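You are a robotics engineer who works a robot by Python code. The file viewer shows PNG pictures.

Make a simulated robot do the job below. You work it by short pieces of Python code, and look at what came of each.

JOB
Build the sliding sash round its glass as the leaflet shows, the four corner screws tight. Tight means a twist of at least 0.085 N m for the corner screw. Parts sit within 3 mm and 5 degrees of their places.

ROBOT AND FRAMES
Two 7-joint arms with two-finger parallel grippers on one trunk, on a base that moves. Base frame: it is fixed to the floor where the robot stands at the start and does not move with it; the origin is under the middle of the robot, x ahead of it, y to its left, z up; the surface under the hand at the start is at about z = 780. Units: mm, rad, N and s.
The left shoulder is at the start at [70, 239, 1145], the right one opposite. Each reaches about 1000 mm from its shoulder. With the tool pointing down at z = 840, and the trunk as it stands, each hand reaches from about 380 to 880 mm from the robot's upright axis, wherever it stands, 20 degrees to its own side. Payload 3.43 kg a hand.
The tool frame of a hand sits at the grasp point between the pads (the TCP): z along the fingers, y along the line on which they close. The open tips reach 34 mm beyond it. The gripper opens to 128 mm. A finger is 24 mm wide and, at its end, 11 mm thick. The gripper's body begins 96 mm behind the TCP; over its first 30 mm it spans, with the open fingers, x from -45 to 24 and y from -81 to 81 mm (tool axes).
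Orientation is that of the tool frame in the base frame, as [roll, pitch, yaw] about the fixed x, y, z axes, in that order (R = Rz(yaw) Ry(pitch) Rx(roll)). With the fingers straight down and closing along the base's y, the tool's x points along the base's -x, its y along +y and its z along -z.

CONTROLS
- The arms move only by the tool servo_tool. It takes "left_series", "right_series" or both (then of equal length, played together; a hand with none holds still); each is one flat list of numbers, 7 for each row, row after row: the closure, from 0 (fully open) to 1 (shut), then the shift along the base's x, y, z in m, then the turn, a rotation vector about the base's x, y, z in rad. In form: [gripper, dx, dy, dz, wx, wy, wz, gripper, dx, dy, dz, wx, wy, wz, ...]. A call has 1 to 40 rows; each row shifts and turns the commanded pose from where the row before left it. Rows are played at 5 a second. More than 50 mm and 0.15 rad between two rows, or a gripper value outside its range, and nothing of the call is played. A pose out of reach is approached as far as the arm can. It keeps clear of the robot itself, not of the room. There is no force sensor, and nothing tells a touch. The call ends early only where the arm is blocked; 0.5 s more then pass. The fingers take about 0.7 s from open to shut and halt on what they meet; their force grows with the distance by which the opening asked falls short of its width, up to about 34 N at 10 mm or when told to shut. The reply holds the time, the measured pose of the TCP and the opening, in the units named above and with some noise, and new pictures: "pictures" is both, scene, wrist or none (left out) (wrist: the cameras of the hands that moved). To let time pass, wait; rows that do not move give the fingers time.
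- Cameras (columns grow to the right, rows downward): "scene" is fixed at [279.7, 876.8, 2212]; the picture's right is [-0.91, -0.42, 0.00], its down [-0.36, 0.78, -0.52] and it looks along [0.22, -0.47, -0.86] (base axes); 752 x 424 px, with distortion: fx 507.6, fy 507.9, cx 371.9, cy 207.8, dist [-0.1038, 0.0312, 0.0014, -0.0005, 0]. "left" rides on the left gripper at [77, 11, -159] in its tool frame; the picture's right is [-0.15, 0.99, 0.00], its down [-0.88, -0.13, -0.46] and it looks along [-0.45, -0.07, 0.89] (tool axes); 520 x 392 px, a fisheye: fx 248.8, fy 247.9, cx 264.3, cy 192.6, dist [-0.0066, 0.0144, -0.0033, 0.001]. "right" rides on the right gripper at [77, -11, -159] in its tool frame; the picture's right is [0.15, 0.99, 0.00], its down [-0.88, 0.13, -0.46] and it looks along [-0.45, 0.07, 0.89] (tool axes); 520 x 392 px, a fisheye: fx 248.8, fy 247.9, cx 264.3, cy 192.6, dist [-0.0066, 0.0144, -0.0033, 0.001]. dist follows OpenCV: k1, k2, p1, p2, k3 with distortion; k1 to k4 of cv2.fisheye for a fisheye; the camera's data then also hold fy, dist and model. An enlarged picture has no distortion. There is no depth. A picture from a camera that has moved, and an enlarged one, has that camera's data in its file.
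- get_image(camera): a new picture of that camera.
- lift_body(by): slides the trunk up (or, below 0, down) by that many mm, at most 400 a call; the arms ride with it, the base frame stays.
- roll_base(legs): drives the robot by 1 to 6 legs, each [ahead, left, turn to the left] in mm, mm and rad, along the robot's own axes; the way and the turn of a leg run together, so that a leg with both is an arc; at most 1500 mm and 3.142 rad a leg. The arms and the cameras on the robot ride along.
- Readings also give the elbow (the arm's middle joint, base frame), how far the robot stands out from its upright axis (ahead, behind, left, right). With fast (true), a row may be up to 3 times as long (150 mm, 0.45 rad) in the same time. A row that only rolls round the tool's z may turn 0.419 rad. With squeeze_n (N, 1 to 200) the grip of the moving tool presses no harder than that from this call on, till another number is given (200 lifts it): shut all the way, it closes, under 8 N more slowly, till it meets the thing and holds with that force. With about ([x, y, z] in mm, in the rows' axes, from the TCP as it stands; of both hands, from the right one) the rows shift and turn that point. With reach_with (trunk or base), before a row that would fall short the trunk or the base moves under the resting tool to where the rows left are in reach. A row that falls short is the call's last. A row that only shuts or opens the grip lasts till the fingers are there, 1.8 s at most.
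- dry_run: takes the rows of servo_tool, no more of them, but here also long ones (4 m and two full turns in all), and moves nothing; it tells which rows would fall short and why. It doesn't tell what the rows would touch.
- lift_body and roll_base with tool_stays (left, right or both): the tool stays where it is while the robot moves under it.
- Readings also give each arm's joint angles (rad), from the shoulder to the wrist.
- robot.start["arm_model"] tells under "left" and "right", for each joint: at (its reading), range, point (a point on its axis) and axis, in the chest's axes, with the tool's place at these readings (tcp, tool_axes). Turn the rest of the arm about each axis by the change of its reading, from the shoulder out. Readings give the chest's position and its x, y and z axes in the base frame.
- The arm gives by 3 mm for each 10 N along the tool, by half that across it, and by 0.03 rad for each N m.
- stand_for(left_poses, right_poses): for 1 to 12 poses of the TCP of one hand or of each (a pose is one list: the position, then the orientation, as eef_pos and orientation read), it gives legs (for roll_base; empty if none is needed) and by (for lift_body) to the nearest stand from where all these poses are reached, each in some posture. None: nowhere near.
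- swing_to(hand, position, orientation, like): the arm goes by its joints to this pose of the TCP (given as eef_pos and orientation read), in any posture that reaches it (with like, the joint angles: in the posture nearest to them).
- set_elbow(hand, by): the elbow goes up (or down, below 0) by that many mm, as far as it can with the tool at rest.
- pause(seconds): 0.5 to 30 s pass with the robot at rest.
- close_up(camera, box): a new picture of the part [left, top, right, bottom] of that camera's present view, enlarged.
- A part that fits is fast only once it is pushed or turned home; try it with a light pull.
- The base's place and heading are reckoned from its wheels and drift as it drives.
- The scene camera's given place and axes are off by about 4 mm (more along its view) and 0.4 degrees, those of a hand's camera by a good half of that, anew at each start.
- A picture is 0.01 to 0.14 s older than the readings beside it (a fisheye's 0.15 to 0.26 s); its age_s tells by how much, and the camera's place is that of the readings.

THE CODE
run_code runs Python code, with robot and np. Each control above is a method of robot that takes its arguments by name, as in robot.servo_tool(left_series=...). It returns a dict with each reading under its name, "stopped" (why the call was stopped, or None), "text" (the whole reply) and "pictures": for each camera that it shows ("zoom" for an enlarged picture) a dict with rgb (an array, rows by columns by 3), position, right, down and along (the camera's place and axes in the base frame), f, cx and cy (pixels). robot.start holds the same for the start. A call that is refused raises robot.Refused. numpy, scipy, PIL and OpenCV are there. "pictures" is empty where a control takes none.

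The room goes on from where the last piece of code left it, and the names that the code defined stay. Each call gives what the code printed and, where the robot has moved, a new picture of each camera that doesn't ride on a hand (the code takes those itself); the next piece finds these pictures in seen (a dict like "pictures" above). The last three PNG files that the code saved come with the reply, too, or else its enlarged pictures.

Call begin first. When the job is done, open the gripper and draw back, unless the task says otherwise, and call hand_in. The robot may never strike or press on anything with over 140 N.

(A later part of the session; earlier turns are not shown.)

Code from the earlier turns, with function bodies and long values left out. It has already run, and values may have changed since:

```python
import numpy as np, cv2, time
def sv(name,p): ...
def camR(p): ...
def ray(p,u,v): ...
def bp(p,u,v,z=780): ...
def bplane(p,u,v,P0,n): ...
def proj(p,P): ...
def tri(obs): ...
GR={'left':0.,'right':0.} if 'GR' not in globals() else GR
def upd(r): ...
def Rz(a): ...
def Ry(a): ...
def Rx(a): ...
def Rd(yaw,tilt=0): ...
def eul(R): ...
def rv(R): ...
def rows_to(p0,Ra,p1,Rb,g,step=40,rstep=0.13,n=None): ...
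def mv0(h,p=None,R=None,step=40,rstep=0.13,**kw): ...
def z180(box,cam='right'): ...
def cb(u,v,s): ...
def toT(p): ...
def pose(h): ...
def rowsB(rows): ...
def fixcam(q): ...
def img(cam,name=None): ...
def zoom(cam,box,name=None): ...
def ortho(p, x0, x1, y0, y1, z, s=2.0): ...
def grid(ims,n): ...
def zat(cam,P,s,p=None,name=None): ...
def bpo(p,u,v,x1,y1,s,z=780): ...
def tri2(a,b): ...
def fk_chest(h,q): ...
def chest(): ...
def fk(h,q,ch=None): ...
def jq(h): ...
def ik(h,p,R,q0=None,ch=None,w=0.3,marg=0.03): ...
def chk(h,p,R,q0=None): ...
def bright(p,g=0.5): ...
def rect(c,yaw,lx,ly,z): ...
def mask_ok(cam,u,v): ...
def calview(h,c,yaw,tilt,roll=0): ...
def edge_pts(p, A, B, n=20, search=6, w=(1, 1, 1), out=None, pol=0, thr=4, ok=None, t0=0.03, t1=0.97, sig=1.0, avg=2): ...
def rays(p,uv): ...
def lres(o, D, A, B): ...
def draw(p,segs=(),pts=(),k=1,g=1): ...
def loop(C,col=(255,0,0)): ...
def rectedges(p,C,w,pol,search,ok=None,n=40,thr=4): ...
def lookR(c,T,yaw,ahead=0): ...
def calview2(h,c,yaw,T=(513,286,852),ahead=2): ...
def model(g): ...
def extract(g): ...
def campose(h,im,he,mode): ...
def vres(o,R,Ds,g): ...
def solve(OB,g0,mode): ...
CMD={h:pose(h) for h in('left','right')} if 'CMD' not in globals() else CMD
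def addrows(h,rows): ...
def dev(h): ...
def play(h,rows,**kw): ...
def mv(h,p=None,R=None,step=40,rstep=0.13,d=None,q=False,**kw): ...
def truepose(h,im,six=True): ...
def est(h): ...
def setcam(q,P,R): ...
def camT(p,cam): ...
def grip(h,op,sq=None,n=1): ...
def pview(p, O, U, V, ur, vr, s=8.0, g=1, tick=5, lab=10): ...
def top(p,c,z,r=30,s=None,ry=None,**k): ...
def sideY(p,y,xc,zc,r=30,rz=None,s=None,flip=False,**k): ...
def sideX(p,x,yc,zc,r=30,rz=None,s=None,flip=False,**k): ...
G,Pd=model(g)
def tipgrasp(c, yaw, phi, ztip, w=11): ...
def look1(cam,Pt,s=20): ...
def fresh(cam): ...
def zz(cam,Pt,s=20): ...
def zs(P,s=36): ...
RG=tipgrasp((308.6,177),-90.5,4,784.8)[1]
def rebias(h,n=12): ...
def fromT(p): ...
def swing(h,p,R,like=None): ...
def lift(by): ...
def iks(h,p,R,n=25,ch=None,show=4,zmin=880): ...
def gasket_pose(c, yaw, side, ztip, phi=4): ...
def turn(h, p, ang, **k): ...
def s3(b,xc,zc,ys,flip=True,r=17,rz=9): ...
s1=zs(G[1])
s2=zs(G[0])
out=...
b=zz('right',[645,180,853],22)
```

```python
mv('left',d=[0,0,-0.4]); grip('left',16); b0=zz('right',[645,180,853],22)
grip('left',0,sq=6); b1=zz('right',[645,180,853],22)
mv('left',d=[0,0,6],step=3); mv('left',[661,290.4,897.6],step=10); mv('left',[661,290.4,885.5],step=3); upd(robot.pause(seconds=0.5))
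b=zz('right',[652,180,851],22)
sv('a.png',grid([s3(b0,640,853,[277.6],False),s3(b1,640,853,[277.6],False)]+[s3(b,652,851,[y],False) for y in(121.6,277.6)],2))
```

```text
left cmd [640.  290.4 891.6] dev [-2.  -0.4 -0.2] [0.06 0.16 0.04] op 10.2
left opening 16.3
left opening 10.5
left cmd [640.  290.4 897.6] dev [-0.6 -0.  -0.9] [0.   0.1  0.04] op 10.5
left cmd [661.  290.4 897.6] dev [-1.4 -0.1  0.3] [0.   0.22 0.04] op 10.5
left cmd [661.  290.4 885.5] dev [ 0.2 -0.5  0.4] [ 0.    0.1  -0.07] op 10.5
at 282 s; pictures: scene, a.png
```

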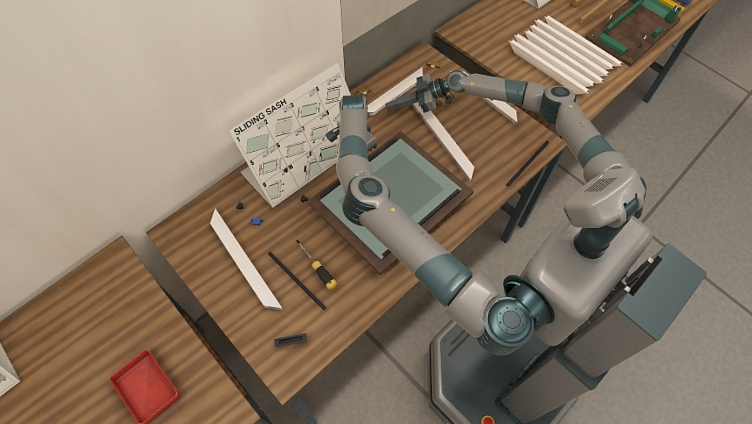

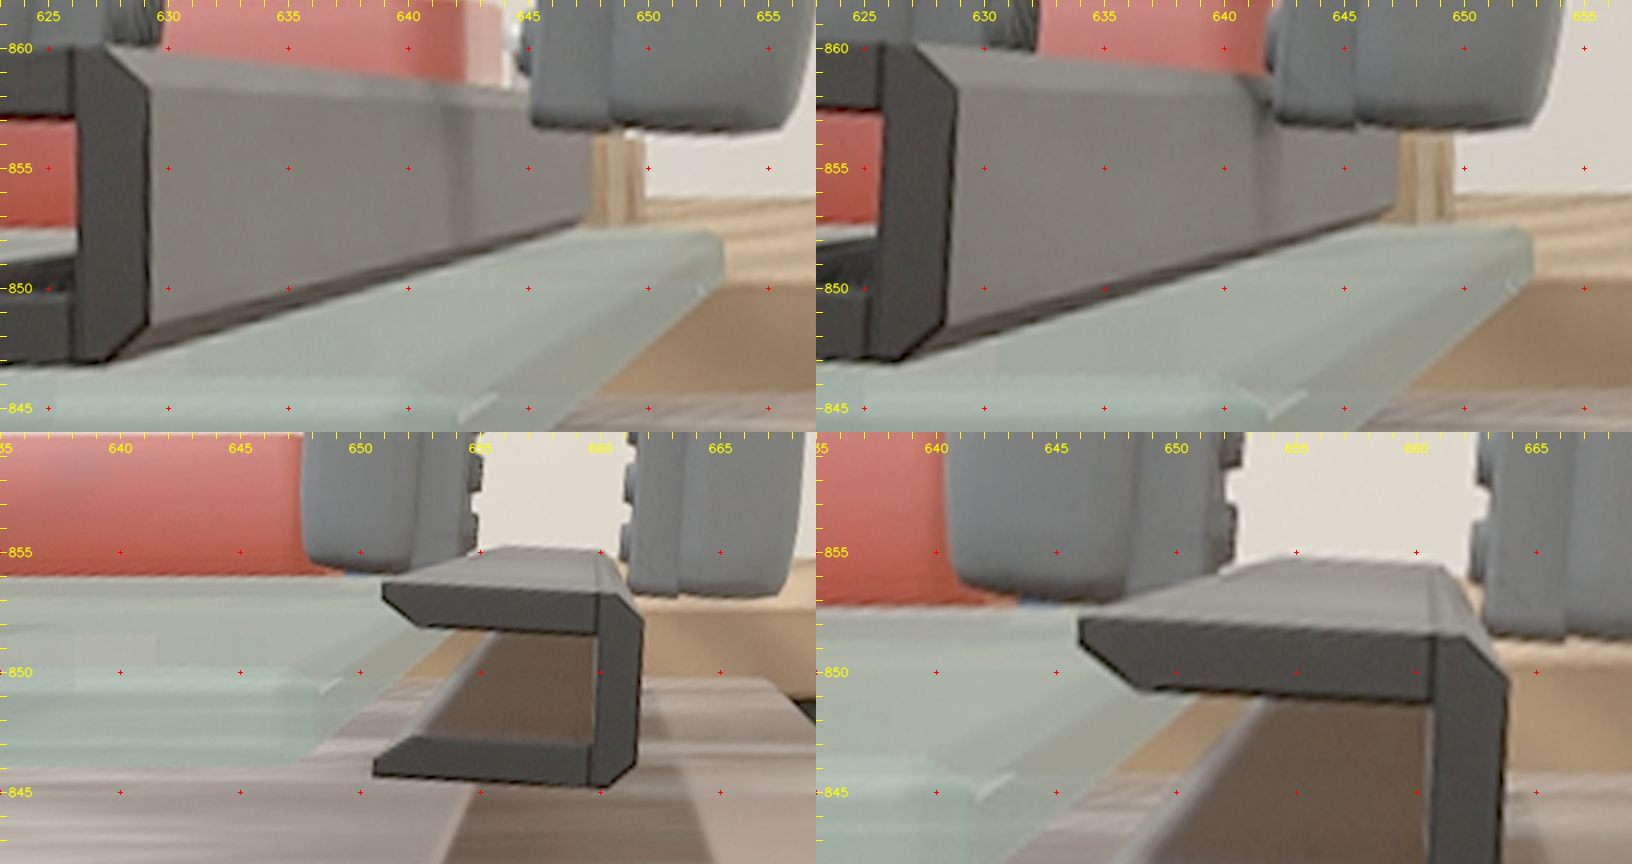

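```python
mv('left',d=[0,0,-1.6],step=1); out=[]
for d in(2,3):
    mv('left',d=[-d,0,0],step=1)
    upd(robot.pause(seconds=0.5)); b=zz('right',[652,180,851],22); out+=[s3(b,652,851,[y],False) for y in(121.6,277.6)]
sv('a.png',grid(out,2))
```

```text
left cmd [661.  290.4 883.9] dev [-0.3  0.6  0.4] [ 0.    0.1  -0.07] op 10.5
left cmd [659.  290.4 883.9] dev [-0.4 -0.8  0.7] [ 0.    0.1  -0.07] op 10.5
left cmd [656.  290.4 883.9] dev [-0.9 -0.7  0.9] [ 0.    0.1  -0.07] op 10.5
at 285 s; pictures: scene, a.png
```

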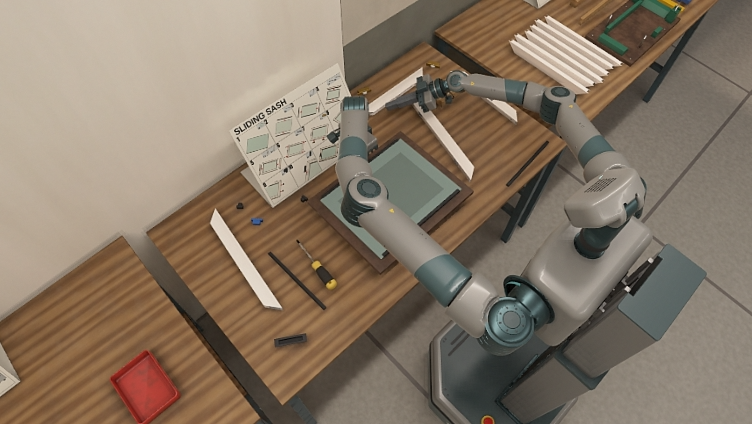

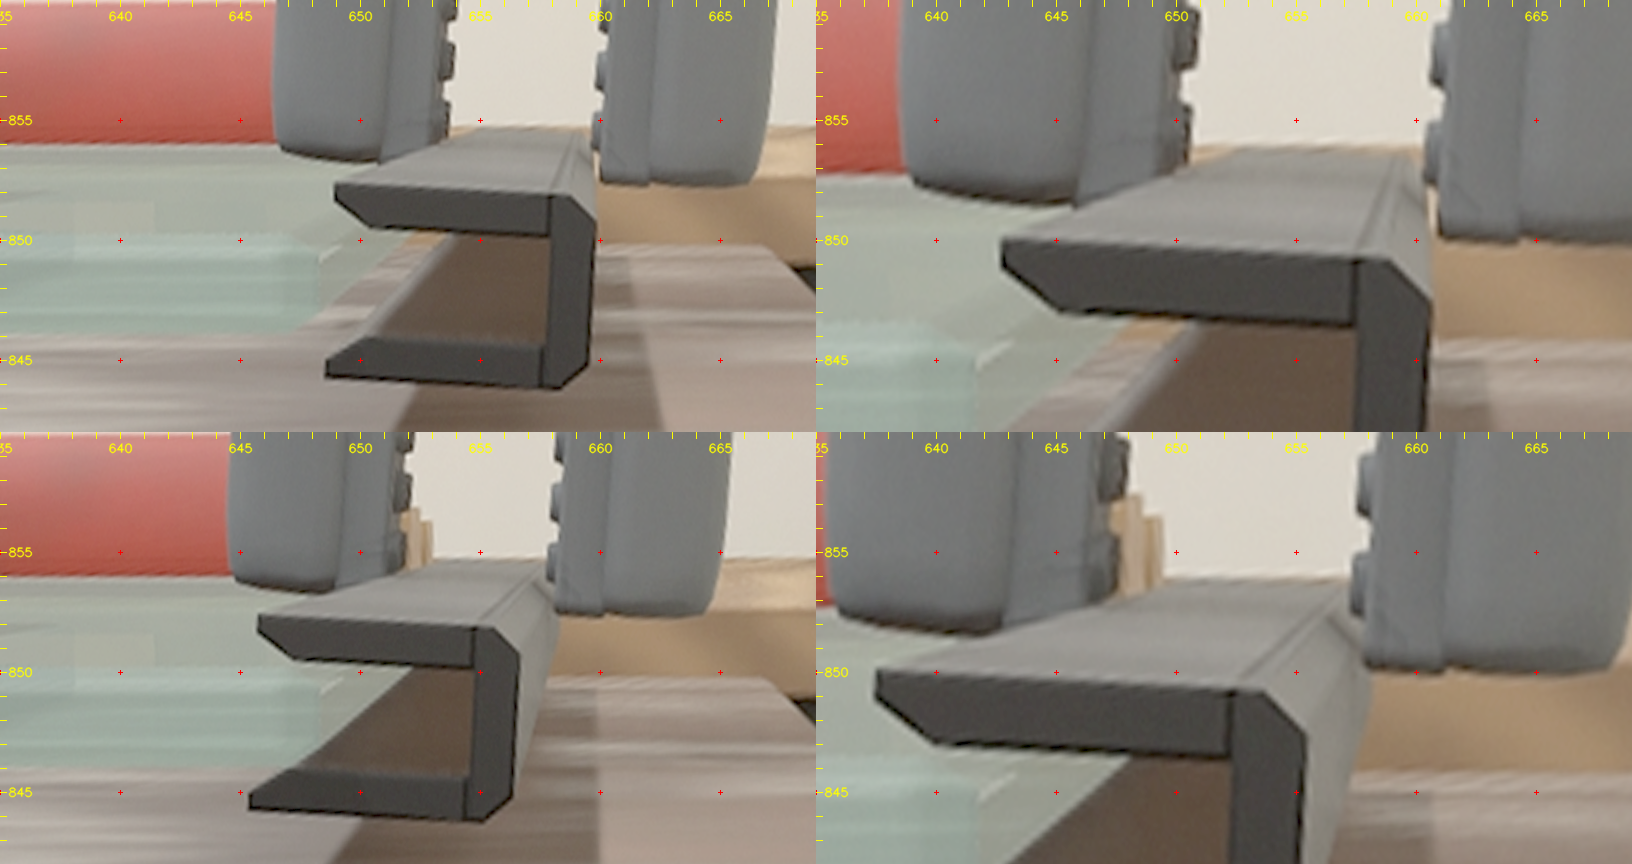

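```python
out=[]
for d in(4,3.5):
    mv('left',d=[-d,0,0.15],step=1)
    upd(robot.pause(seconds=0.5)); b=zz('right',[648,180,851],22); out+=[s3(b,648,851,[y],False) for y in(121.6,277.6)]
sv('a.png',grid(out,2))
```

```text
left cmd [652.  290.4 884. ] dev [-1.3  0.3 -0. ] [ 0.    0.1  -0.07] op 10.5
left cmd [648.5 290.4 884.2] dev [ 0.2 -0.3  0.8] [-0.06 -0.24 -0.02] op 10.5
at 288 s; pictures: scene, a.png
```

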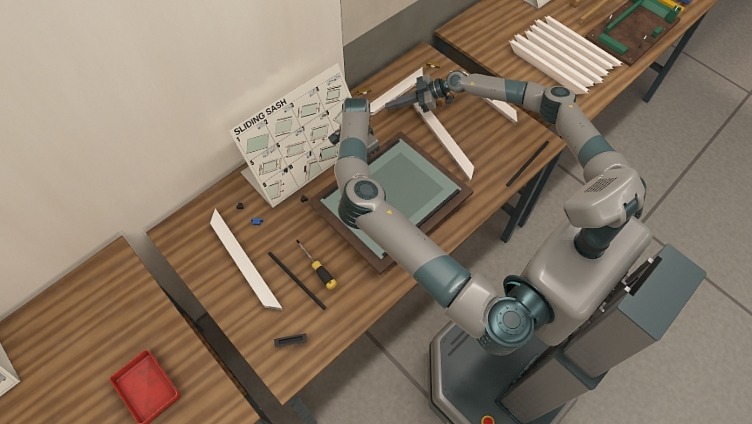

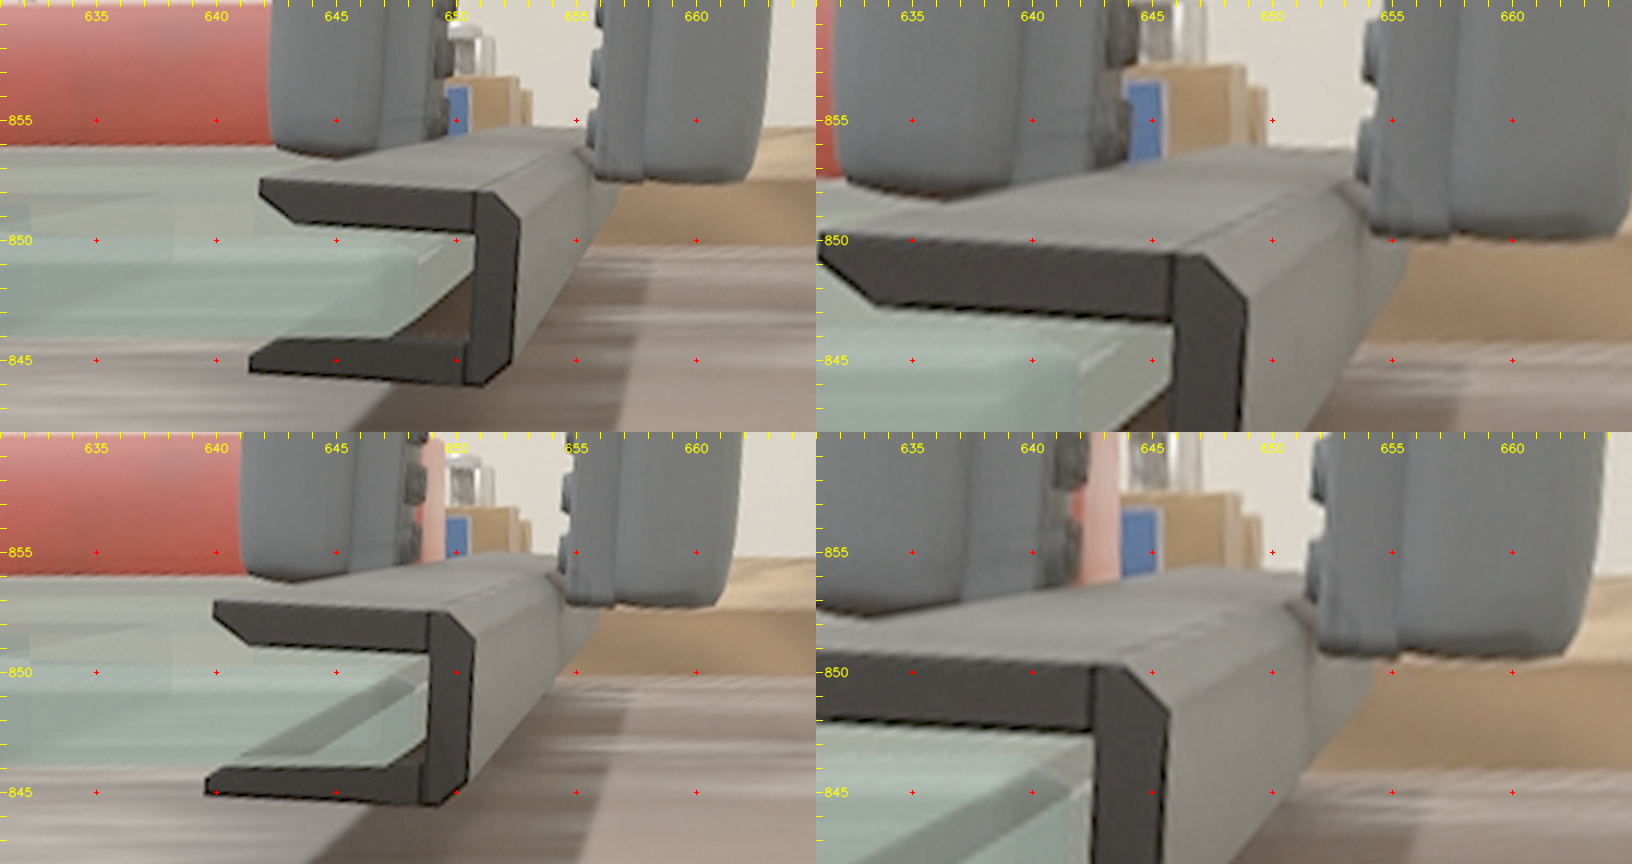

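```python
mv('left',d=[-1,0,0]); grip('left',22); mv('left',d=[0,0,25],step=8); grip('left',0,sq=200)
mv('left',[669,290,905],Rd(269.55)); mv('left',[669,290,875],step=8); upd(robot.pause(seconds=0.5))
b=zz('right',[652,180,851],22)
sv('a.png',grid([s3(b,655,849,[y],False) for y in(121.6,277.6)],2))
mv('right',[750,-10,960]); 
swing('right',[560,-20,1000],Rd(-60),[1.8,0.7,-1.8,1.9,-1.4,1.5,-0.7])
mv('right',[355,270,960],Rd(-90.45)); mv('right',[352,291,910]); 
pr=img('right','b.png')
```

```text
left cmd [647.5 290.4 884.2] dev [ 1.  -0.3  0.8] [-0.06 -0.36 -0.02] op 10.5
left opening 22.3
left cmd [647.5 290.4 909.2] dev [-0.3  0.4 -1.3] [-0.06 -0.36 -0.02] op 22.3
left opening 0.0
left cmd [669. 290. 905.] dev [0.6 0.4 0. ] [0.12 0.15 0.12] op 0.0
left cmd [669. 290. 875.] dev [ 0.4 -0.4 -1.2] [0.12 0.15 0.12] op 0.0
right cmd [750. -10. 960.] dev [-0.1  0.5 -0.3] [-0.11 -0.11  0.08] op 0.0
right swing dev [0.27 0.37 0.5 ] [-0.12 -0.03 -0.2 ] [ 1.82   0.716 -1.696  1.578 -1.388  1.606 -1.243]
right cmd [355. 270. 960.] dev [-0.1  1.   1.6] [0.17 0.21 0.35] op 0.0
right cmd [352. 291. 910.] dev [ 0.5 -0.8  1.9] [0.06 0.21 0.35] op 0.0
at 305 s; pictures: scene, a.png, b.png
```

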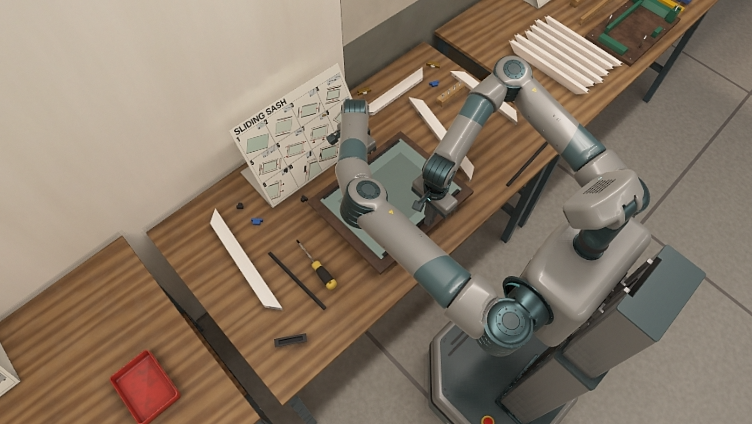

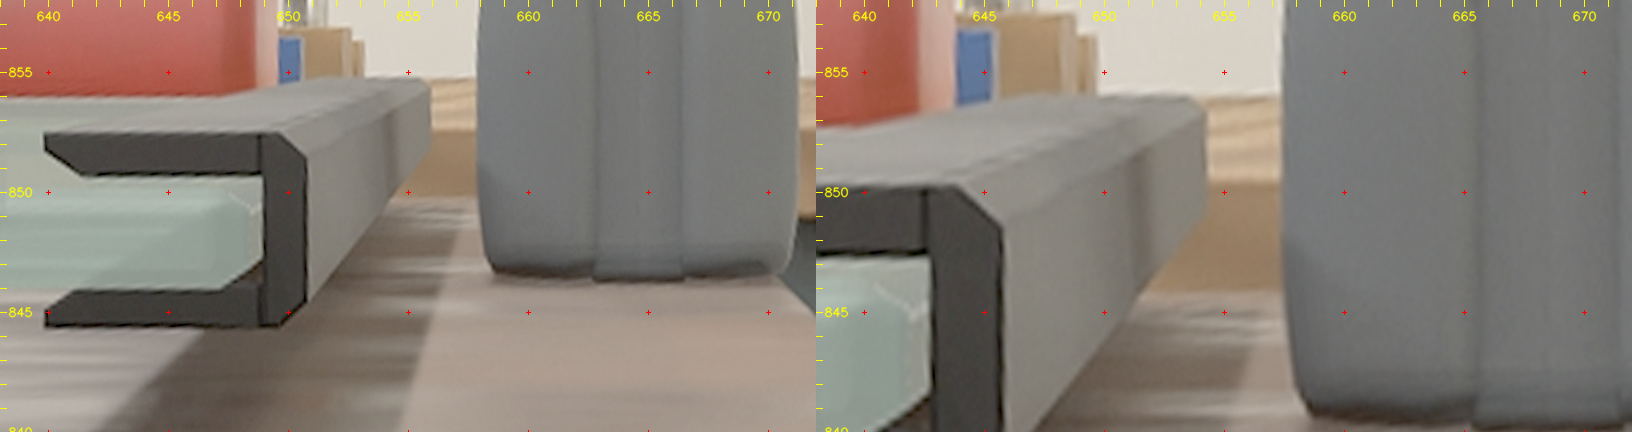

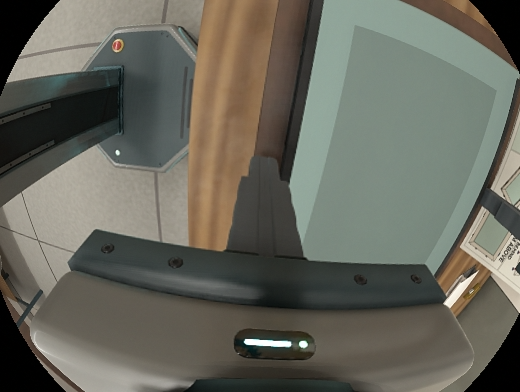

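```python
def mv2(dl,dr,n=5,**kw):
    RL=[[GR['left'],*(np.array(dl)/n/1000),0,0,0]]*n; RR=[[GR['right'],*(np.array(dr)/n/1000),0,0,0]]*n
    r=upd(robot.servo_tool(left_series=rowsB(RL),right_series=rowsB(RR),pictures='none',**kw))
    addrows('left',RL); addrows('right',RR)
    if r.get('stopped'):
        print(r['text']); CMD['left']=pose('left'); CMD['right']=pose('right'); raise RuntimeError('stopped')
    for h in('left','right'): print(h,'cmd',CMD[h][0].round(1),'dev',dev(h)[0].round(1),dev(h)[1].round(2))
mv('right',[352,291,874],step=10)
mv2([-6,0,0],[8.5,0,0])
mv2([-3,0,0],[3,0,0]); mv2([-3,0,0],[3,0,0]); upd(robot.pause(seconds=1))
a=zz('right',[375,330,850],40); b=zz('left',[650,330,850],40)
mv2([12,0,0],[-12,0,0])
sv('a.png',grid([top(a,(385,330),850,35,g=.6),top(b,(640,330),850,35,g=.6)],2))
```

```text
right cmd [352. 291. 874.] dev [-0.   0.3 -0.5] [0.17 0.21 0.35] op 0.0
left cmd [663. 290. 875.] dev [-1.1 -1.3 -0.9] [0.   0.15 0.12]
right cmd [360.5 291.  874. ] dev [0.6 0.5 1.7] [0.17 0.21 0.35]
left cmd [660. 290. 875.] dev [ 2.1 -0.7  0.8] [-0.06 -0.26  0.06]
right cmd [363.5 291.  874. ] dev [-1.9  0.2  1.9] [0.12 0.66 0.18]
left cmd [657. 290. 875.] dev [ 4.5 -0.6  0.9] [ 0.05 -0.78  0.12]
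right cmd [366.5 291.  874. ] dev [-3.7 -0.6  1.7] [-0.11  1.07  0.35]
left cmd [669. 290. 875.] dev [-0.9 -1.8  0.7] [0.   0.21 0.12]
right cmd [354.5 291.  874. ] dev [ 0.5 -0.1  1.6] [0.12 0.15 0.29]
at 313 s; pictures: scene, a.png
```

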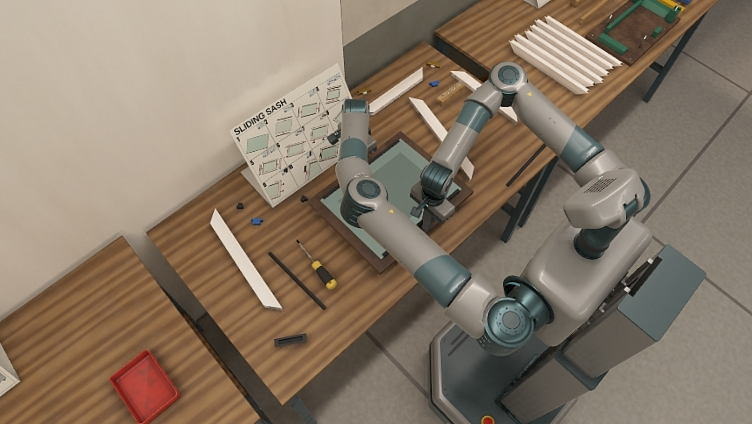

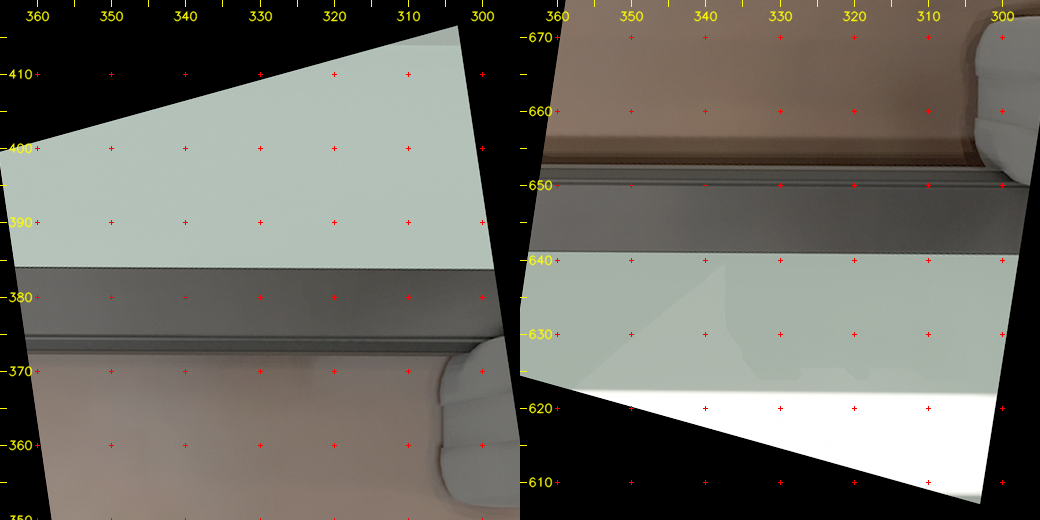

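```python
mv2([-12,0,0],[12,0,0]); mv2([-4,0,0],[4,0,0]); upd(robot.pause(seconds=1)); mv2([16,0,0],[-16,0,0])
mv('left',d=[0,0,80]); mv('left',[600,480,1000],Rd(180))
mv('right',d=[0,0,30]); grip('right',22); mv('right',[375.5,291,899],RG); mv('right',[375.5,291,883.3],step=5); grip('right',0,sq=6)
a=zz('right',[395,350,850],45); a2=zz('left',[378,462,850],20)
mv('right',d=[-4,0,0],step=1); upd(robot.pause(seconds=0.5))
b=zz('right',[395,350,850],45); b2=zz('left',[378,462,850],20)
sv('a.png',grid([top(a,(395,350),850,28,g=.6),top(b,(395,350),850,28,g=.6),top(a2,(378,462),850,18,g=.6),top(b2,(378,462),850,18,g=.6)],2))
```

```text
left cmd [657. 290. 875.] dev [ 4.6 -1.  -0.8] [-0.   -0.84  0.29]
right cmd [366.5 291.  874. ] dev [-5.   0.8  1.5] [0.06 1.01 0.4 ]
left cmd [653. 290. 875.] dev [ 7.8 -0.3  0.2] [-0.12 -1.58  0.23]
right cmd [370.5 291.  874. ] dev [-7.3  0.7  0.7] [0.06 1.75 0.46]
left cmd [669. 290. 875.] dev [ 0.2 -1.4 -0.6] [0.   0.15 0.17]
right cmd [354.5 291.  874. ] dev [-0.   0.5  0.4] [0.11 0.03 0.17]
left cmd [669. 290. 955.] dev [-0.1 -0.6 -0.5] [0.   0.03 0.17] op 0.0
left cmd [ 600.  480. 1000.] dev [-1.5 -0.5 -1.5] [-0.03  0.11  0.17] op 0.0
right cmd [354.5 291.  904. ] dev [ 0.1 -0.1  0.8] [0.12 0.21 0.12] op 0.0
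right opening 22.0
right cmd [375.5 291.  899. ] dev [ 0.3 -0.3  2.1] [-0.05  0.47 -0.23] op 22.0
right cmd [375.5 291.  883.3] dev [ 0.5 -0.1  0.4] [ 0.    0.24 -0.23] op 22.0
right opening 10.3
right cmd [371.5 291.  883.3] dev [2.7 0.9 0.9] [-0.12 -0.27 -0.  ] op 10.3
at 329 s; pictures: scene, a.png
```

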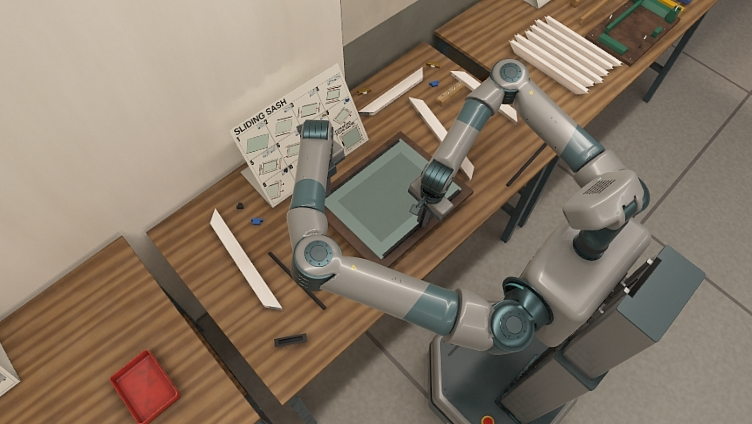

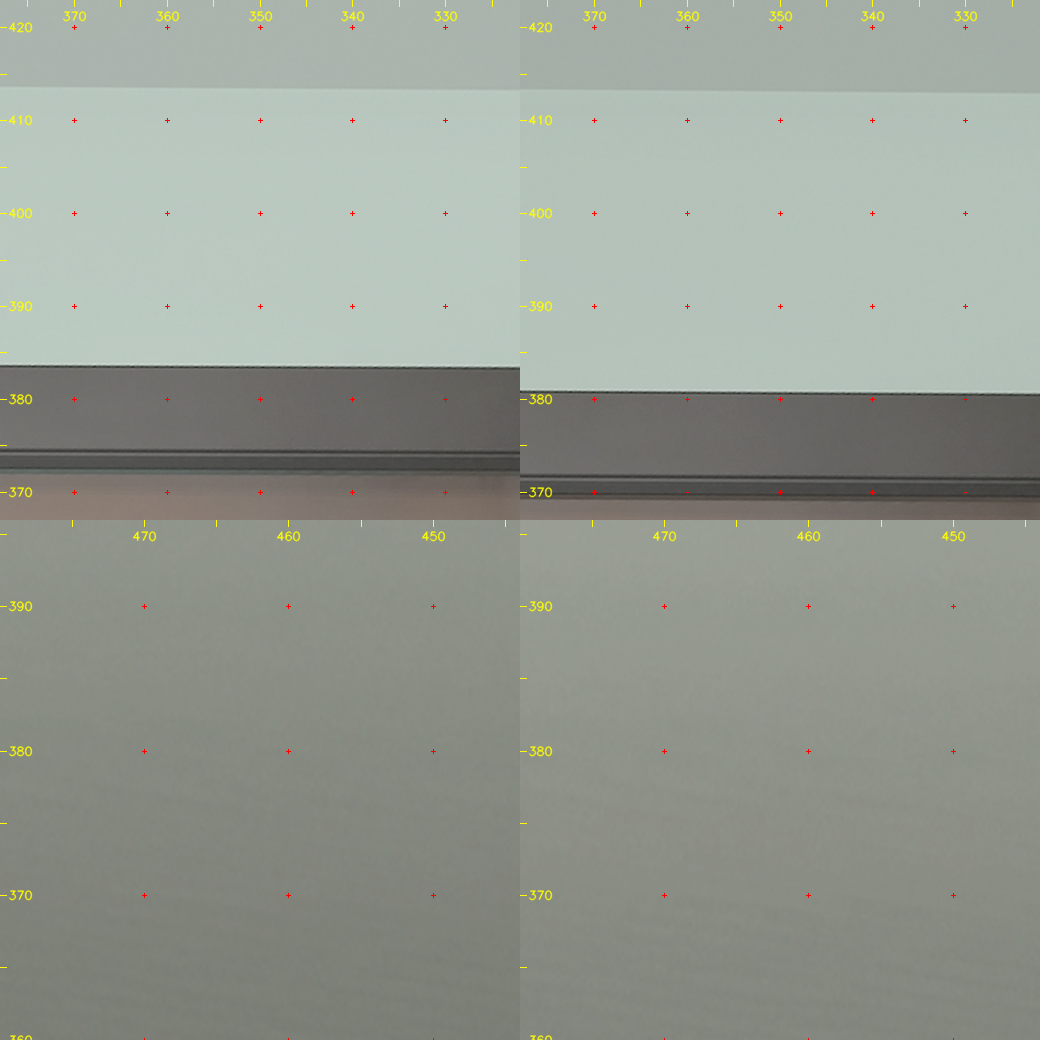

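```python
mv('left',[470,560,1000],Rd(90)); mv('left',[440,560,960],Rd(0))
a2=zz('left',[378,462,850],20); b2=zz('left',[645,462,850],20)
sv('a.png',grid([top(a2,(378,462),850,18,g=.6),top(b2,(645,462),850,18,g=.6)],2))
```

```text
left cmd [ 470.  560. 1000.] dev [-0.6 -1.8  0.8] [0.06 0.03 0.1 ] op 0.0
left cmd [440. 560. 960.] dev [ 0.1 -1.8  0.8] [ 0.09  0.23 -0.09] op 0.0
at 335 s; pictures: scene, a.png
```

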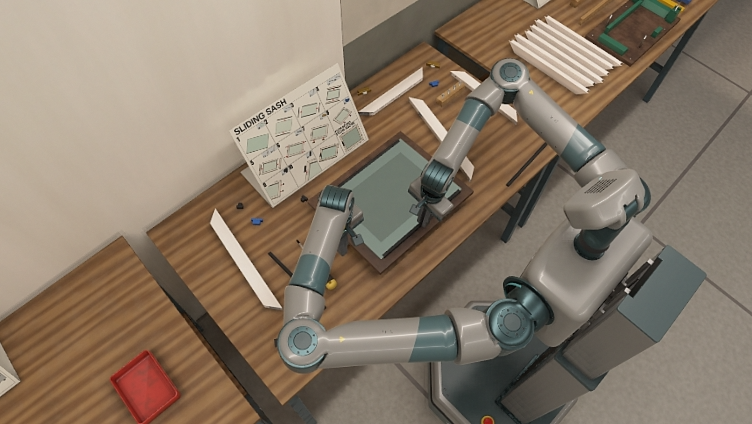

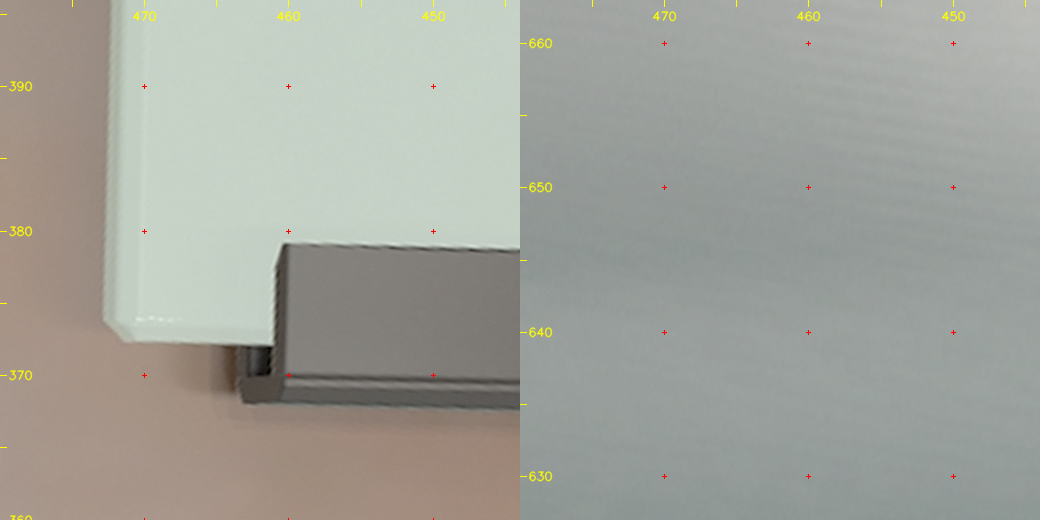

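```python
mv('right',d=[5.5,0,0],step=1); grip('right',22); mv('right',d=[0,0,40],step=15)
a2=zz('left',[378,462,850],20)
grip('right',0,sq=200); mv('right',[480,150,980],Rd(0))
mv('left',[580,680,950],Rd(0))
a=zz('left',[400,680,785],22); mv('left',[690,680,950],Rd(0)); c=zz('left',[650,690,785],22)
sv('a.png',grid([top(a2,(378,462),850,18,g=.6),top(a,(395,680),787,15,g=.5),top(c,(650,686),787,15,g=.5)],3))
chk('right',[560,320,885],Rd(47,58))
```

```text
right cmd [377.  291.  883.3] dev [-2.3 -0.7  1.8] [-0.05  0.36  0.05] op 10.3
right opening 22.4
right cmd [377.  291.  923.3] dev [1.5 2.1 0.2] [-0.11  0.36  0.05] op 22.4
right opening 0.0
right cmd [480. 150. 980.] dev [0.3 1.4 1.9] [ 0.03 -0.11  0.19] op 0.0
left cmd [580. 680. 950.] dev [ 0.3 -1.9 -0.7] [-0.15  0.46 -0.03] op 0.0
left cmd [690. 680. 950.] dev [ 1.3 -1.1 -0.3] [-0.15  0.46 -0.03] op 0.0
[ 1.304  0.468 -1.604  1.925 -2.655  0.784 -2.125] err 0.0 elbow [ 357. -157. 1039.] wrist [ 423.  174. 1010.]
at 345 s; pictures: scene, a.png
```

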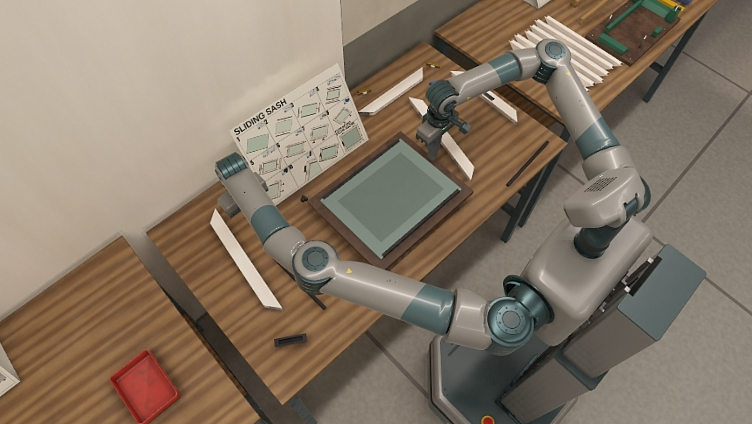

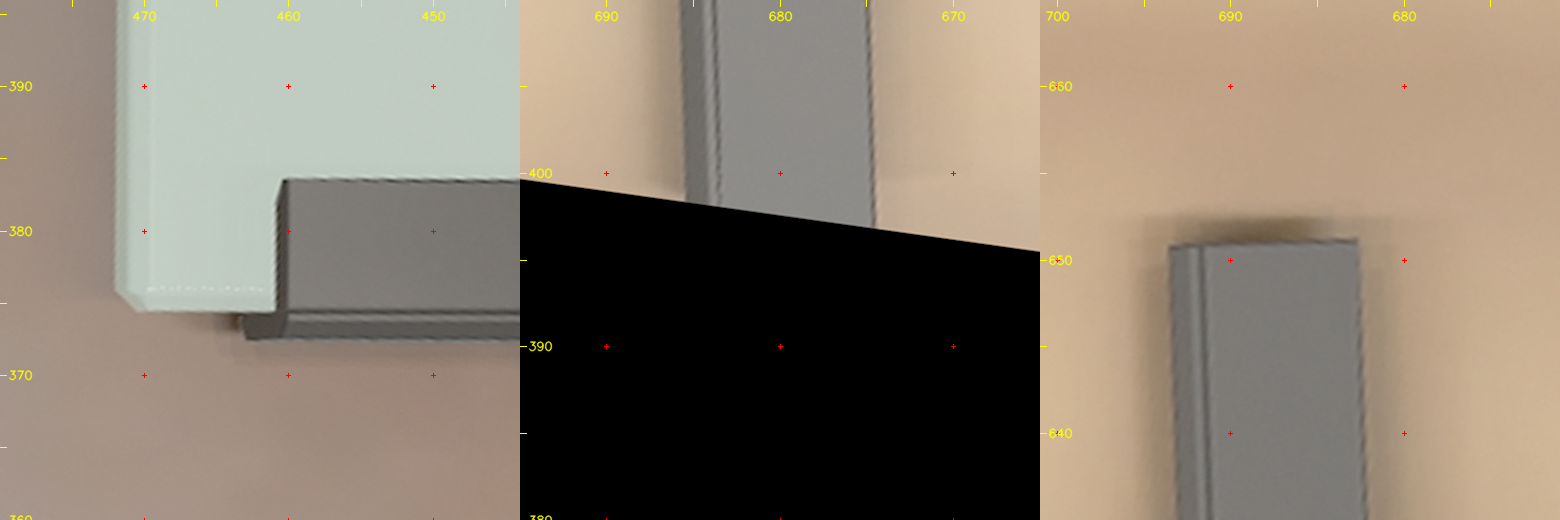

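```python
P,R=gasket_pose((522.7,683.3),1.84,-1,785.8); print(P)
grip('left',19); mv('left',P+[0,0,60],R); mv('left',P+[0,0,10],R); mv('left',P,R,step=4); upd(robot.pause(seconds=0.5))
grip('left',0,sq=6); mv('left',d=[0,0,15],step=5)
c=zz('left',[510,683,802],25)
mv('left',d=[0,0,80],step=20)
P,R=gasket_pose((513.7,481),-0.45,-1,785.8+69.5); 
mv('left',[P[0],P[1],915],R,step=25)
mv('right',[540,280,960],Rd(30,35)); mv('right',[560,320,915],Rd(47,58)); mv('right',[560,320,887]); print(jq('right'))
mv('left',P+[0,0,3],step=6); upd(robot.pause(seconds=0.5))
pr=img('right'); pl=img('left')
sv('a.png',grid([bright(c),pl,pr],3))
```

```text
[522.624 685.67  819.334]
left opening 18.9
left cmd [522.6 685.7 879.3] dev [ 0.2 -2.2 -1.3] [ 0.07 -0.05  0.3 ] op 18.9
left cmd [522.6 685.7 829.3] dev [-0.5 -1.1 -0.8] [-0.16  0.17  0.07] op 18.9
left cmd [522.6 685.7 819.3] dev [ 2.1 -2.3 -1.4] [-0.16  0.17  0.07] op 18.9
left opening 10.2
left cmd [522.6 685.7 834.3] dev [ 2.9 -1.6 -0.5] [-0.22  0.11  0.19] op 10.2
left cmd [522.6 685.7 914.3] dev [ 0.6 -1.8  1.1] [-0.17  0.17  0.3 ] op 10.2
left cmd [513.7 483.4 915. ] dev [ 1.8 -1.9  0.8] [0.13 0.06 0.19] op 10.2
right cmd [540. 280. 960.] dev [2.2 0.1 1.2] [ 0.11  0.05 -0.09] op 0.0
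right cmd [560. 320. 915.] dev [1.  0.5 2.1] [-0.36  0.06 -0.02] op 0.0
right cmd [560. 320. 887.] dev [ 0.9  1.3 -0.1] [-0.38  0.12  0.03] op 0.0
[ 1.375  0.464 -1.682  1.937 -2.676  0.764 -2.04 ]
left cmd [513.7 483.4 891.8] dev [ 0.6 -3.   0.3] [-0.1   0.    0.24] op 10.2
at 362 s; pictures: scene, a.png
```

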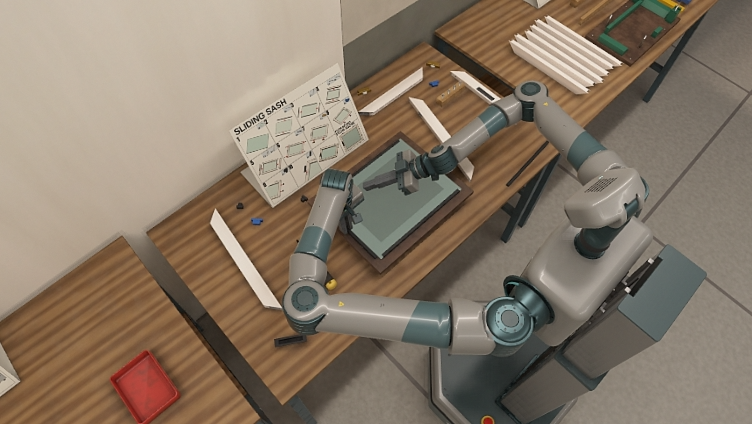

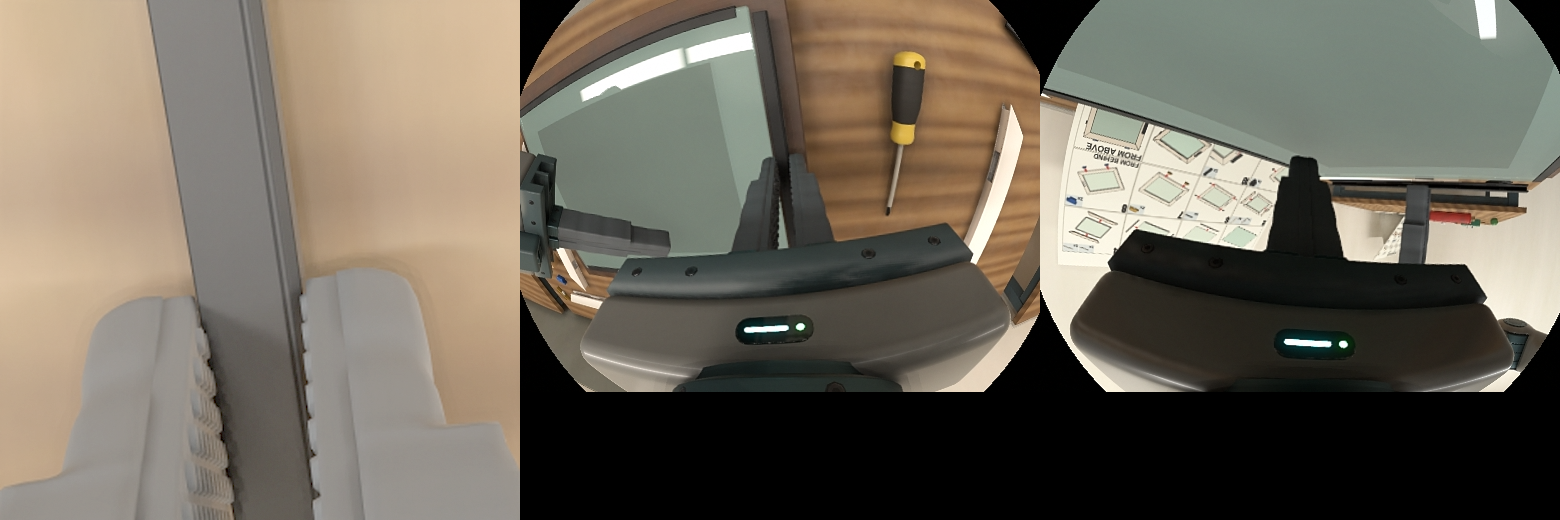

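```python
grip('right',85)
def face(cam,ptsx,y,zc=852,flip=False,s=18):
    out=[]
    for x in ptsx:
        b=zz(cam,[x,y,zc],s); out.append(sideY(b,y,x,zc,16,10,17,g=.5,tick=1,lab=5,flip=flip))
    return grid(out,3)
a=zz('left',[395,474,850],22); c=zz('left',[480,474,850],22)
sv('a.png',face('right',[383,514,645],474))
sv('b.png',grid([top(a,(392,474),851,18,g=.5),top(c,(480,474),851,18,g=.5)],2))
```

```text
right opening 85.8
at 364 s; pictures: scene, a.png, b.png
```

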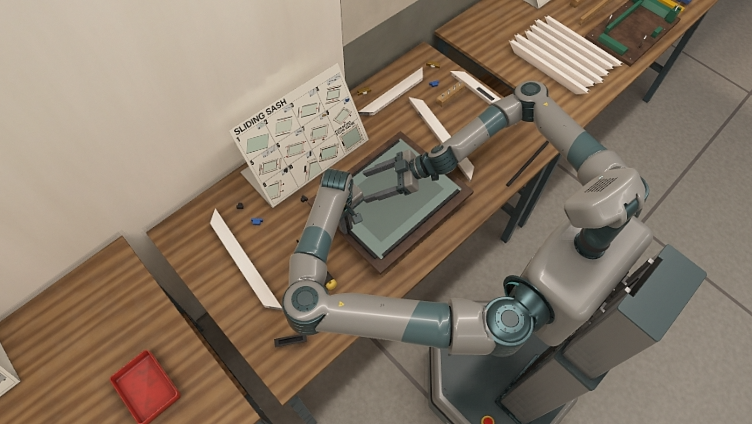

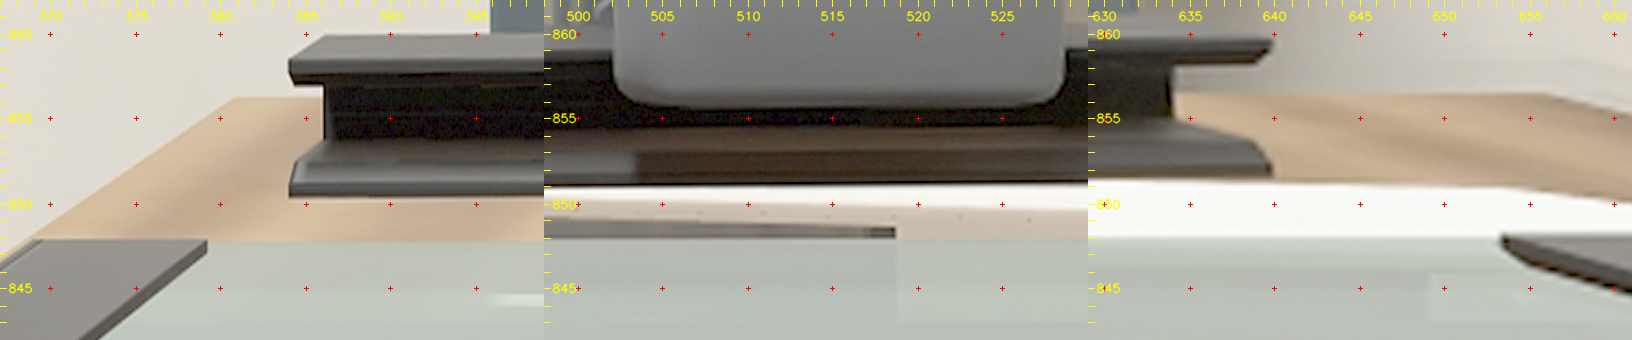

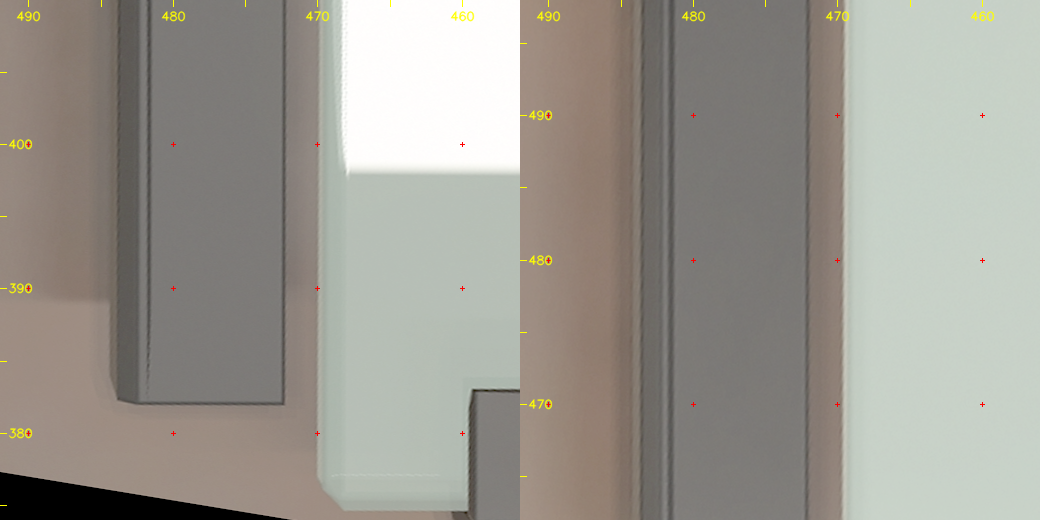

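```python
mv('left',R=Ry(0.28)@CMD['left'][1],d=[1,-1.5,-7.5],step=2); upd(robot.pause(seconds=0.5))
a=zz('left',[395,474,850],22); c=zz('left',[480,474,850],22)
sv('a.png',face('right',[383,514,645],471,849))
sv('b.png',grid([top(a,(392,474),851,18,g=.5),top(c,(480,474),851,18,g=.5)],2))
```

```text
left cmd [514.7 481.9 884.3] dev [ 0.1 -1.5  0.2] [-0.1  -0.28  0.24] op 10.2
at 365 s; pictures: scene, a.png, b.png
```

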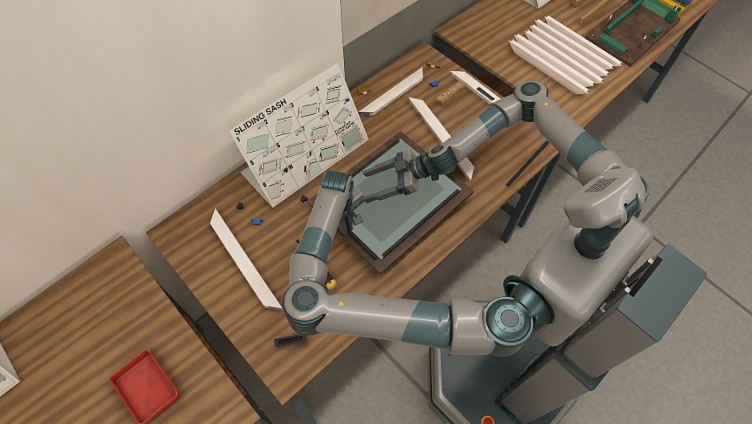

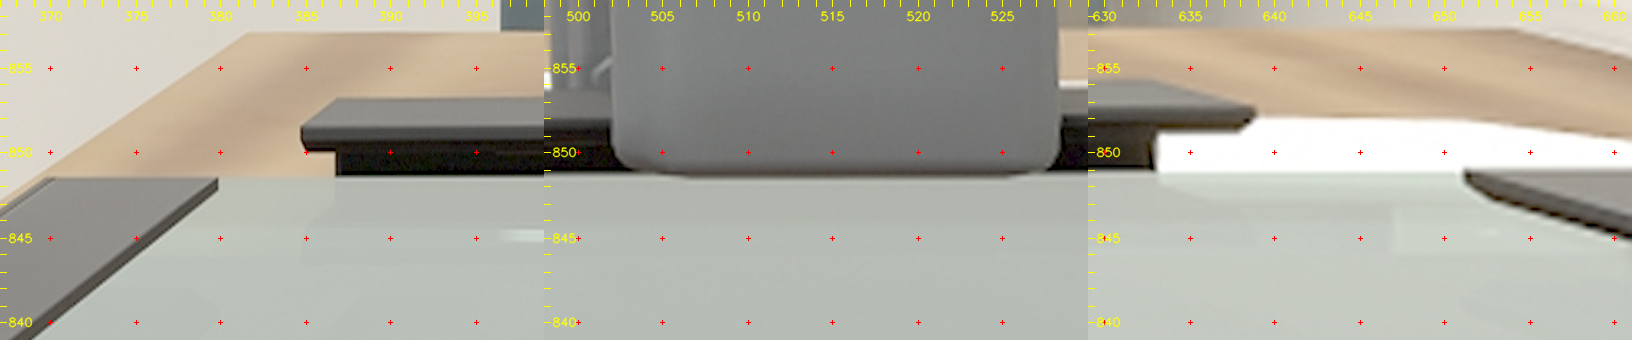

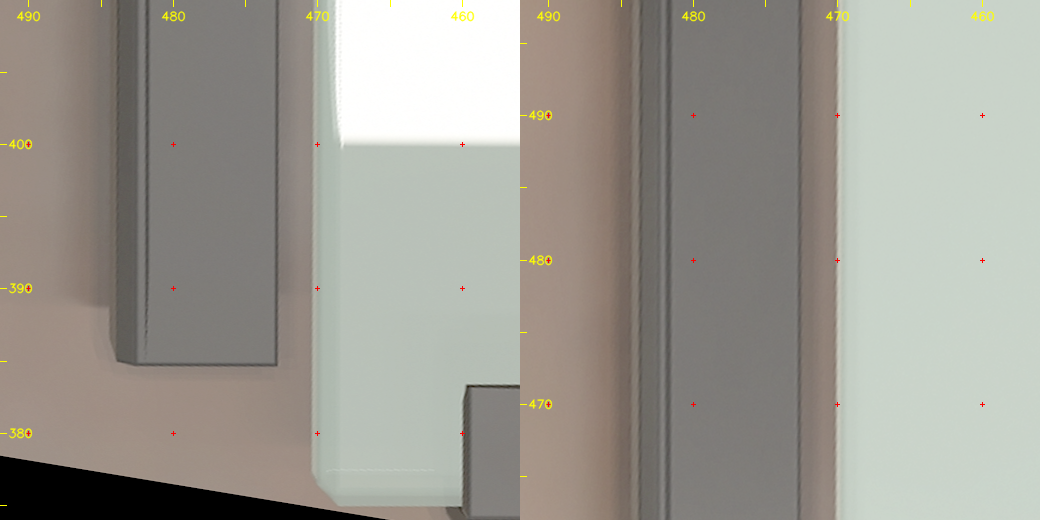

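```python
mv('left',R=Ry(0.25)@CMD['left'][1],d=[0.5,-1,-1.0],step=2); upd(robot.pause(seconds=0.5))
a=zz('left',[395,474,850],22); c=zz('left',[480,474,850],22)
sv('a.png',face('right',[383,514,645],470,849))
sv('b.png',grid([top(a,(392,474),851,18,g=.5),top(c,(480,474),851,18,g=.5)],2))
```

```text
left cmd [515.2 480.9 883.3] dev [ 1.  -0.6  1.4] [-0.04  0.27  0.13] op 10.2
at 366 s; pictures: scene, a.png, b.png
```

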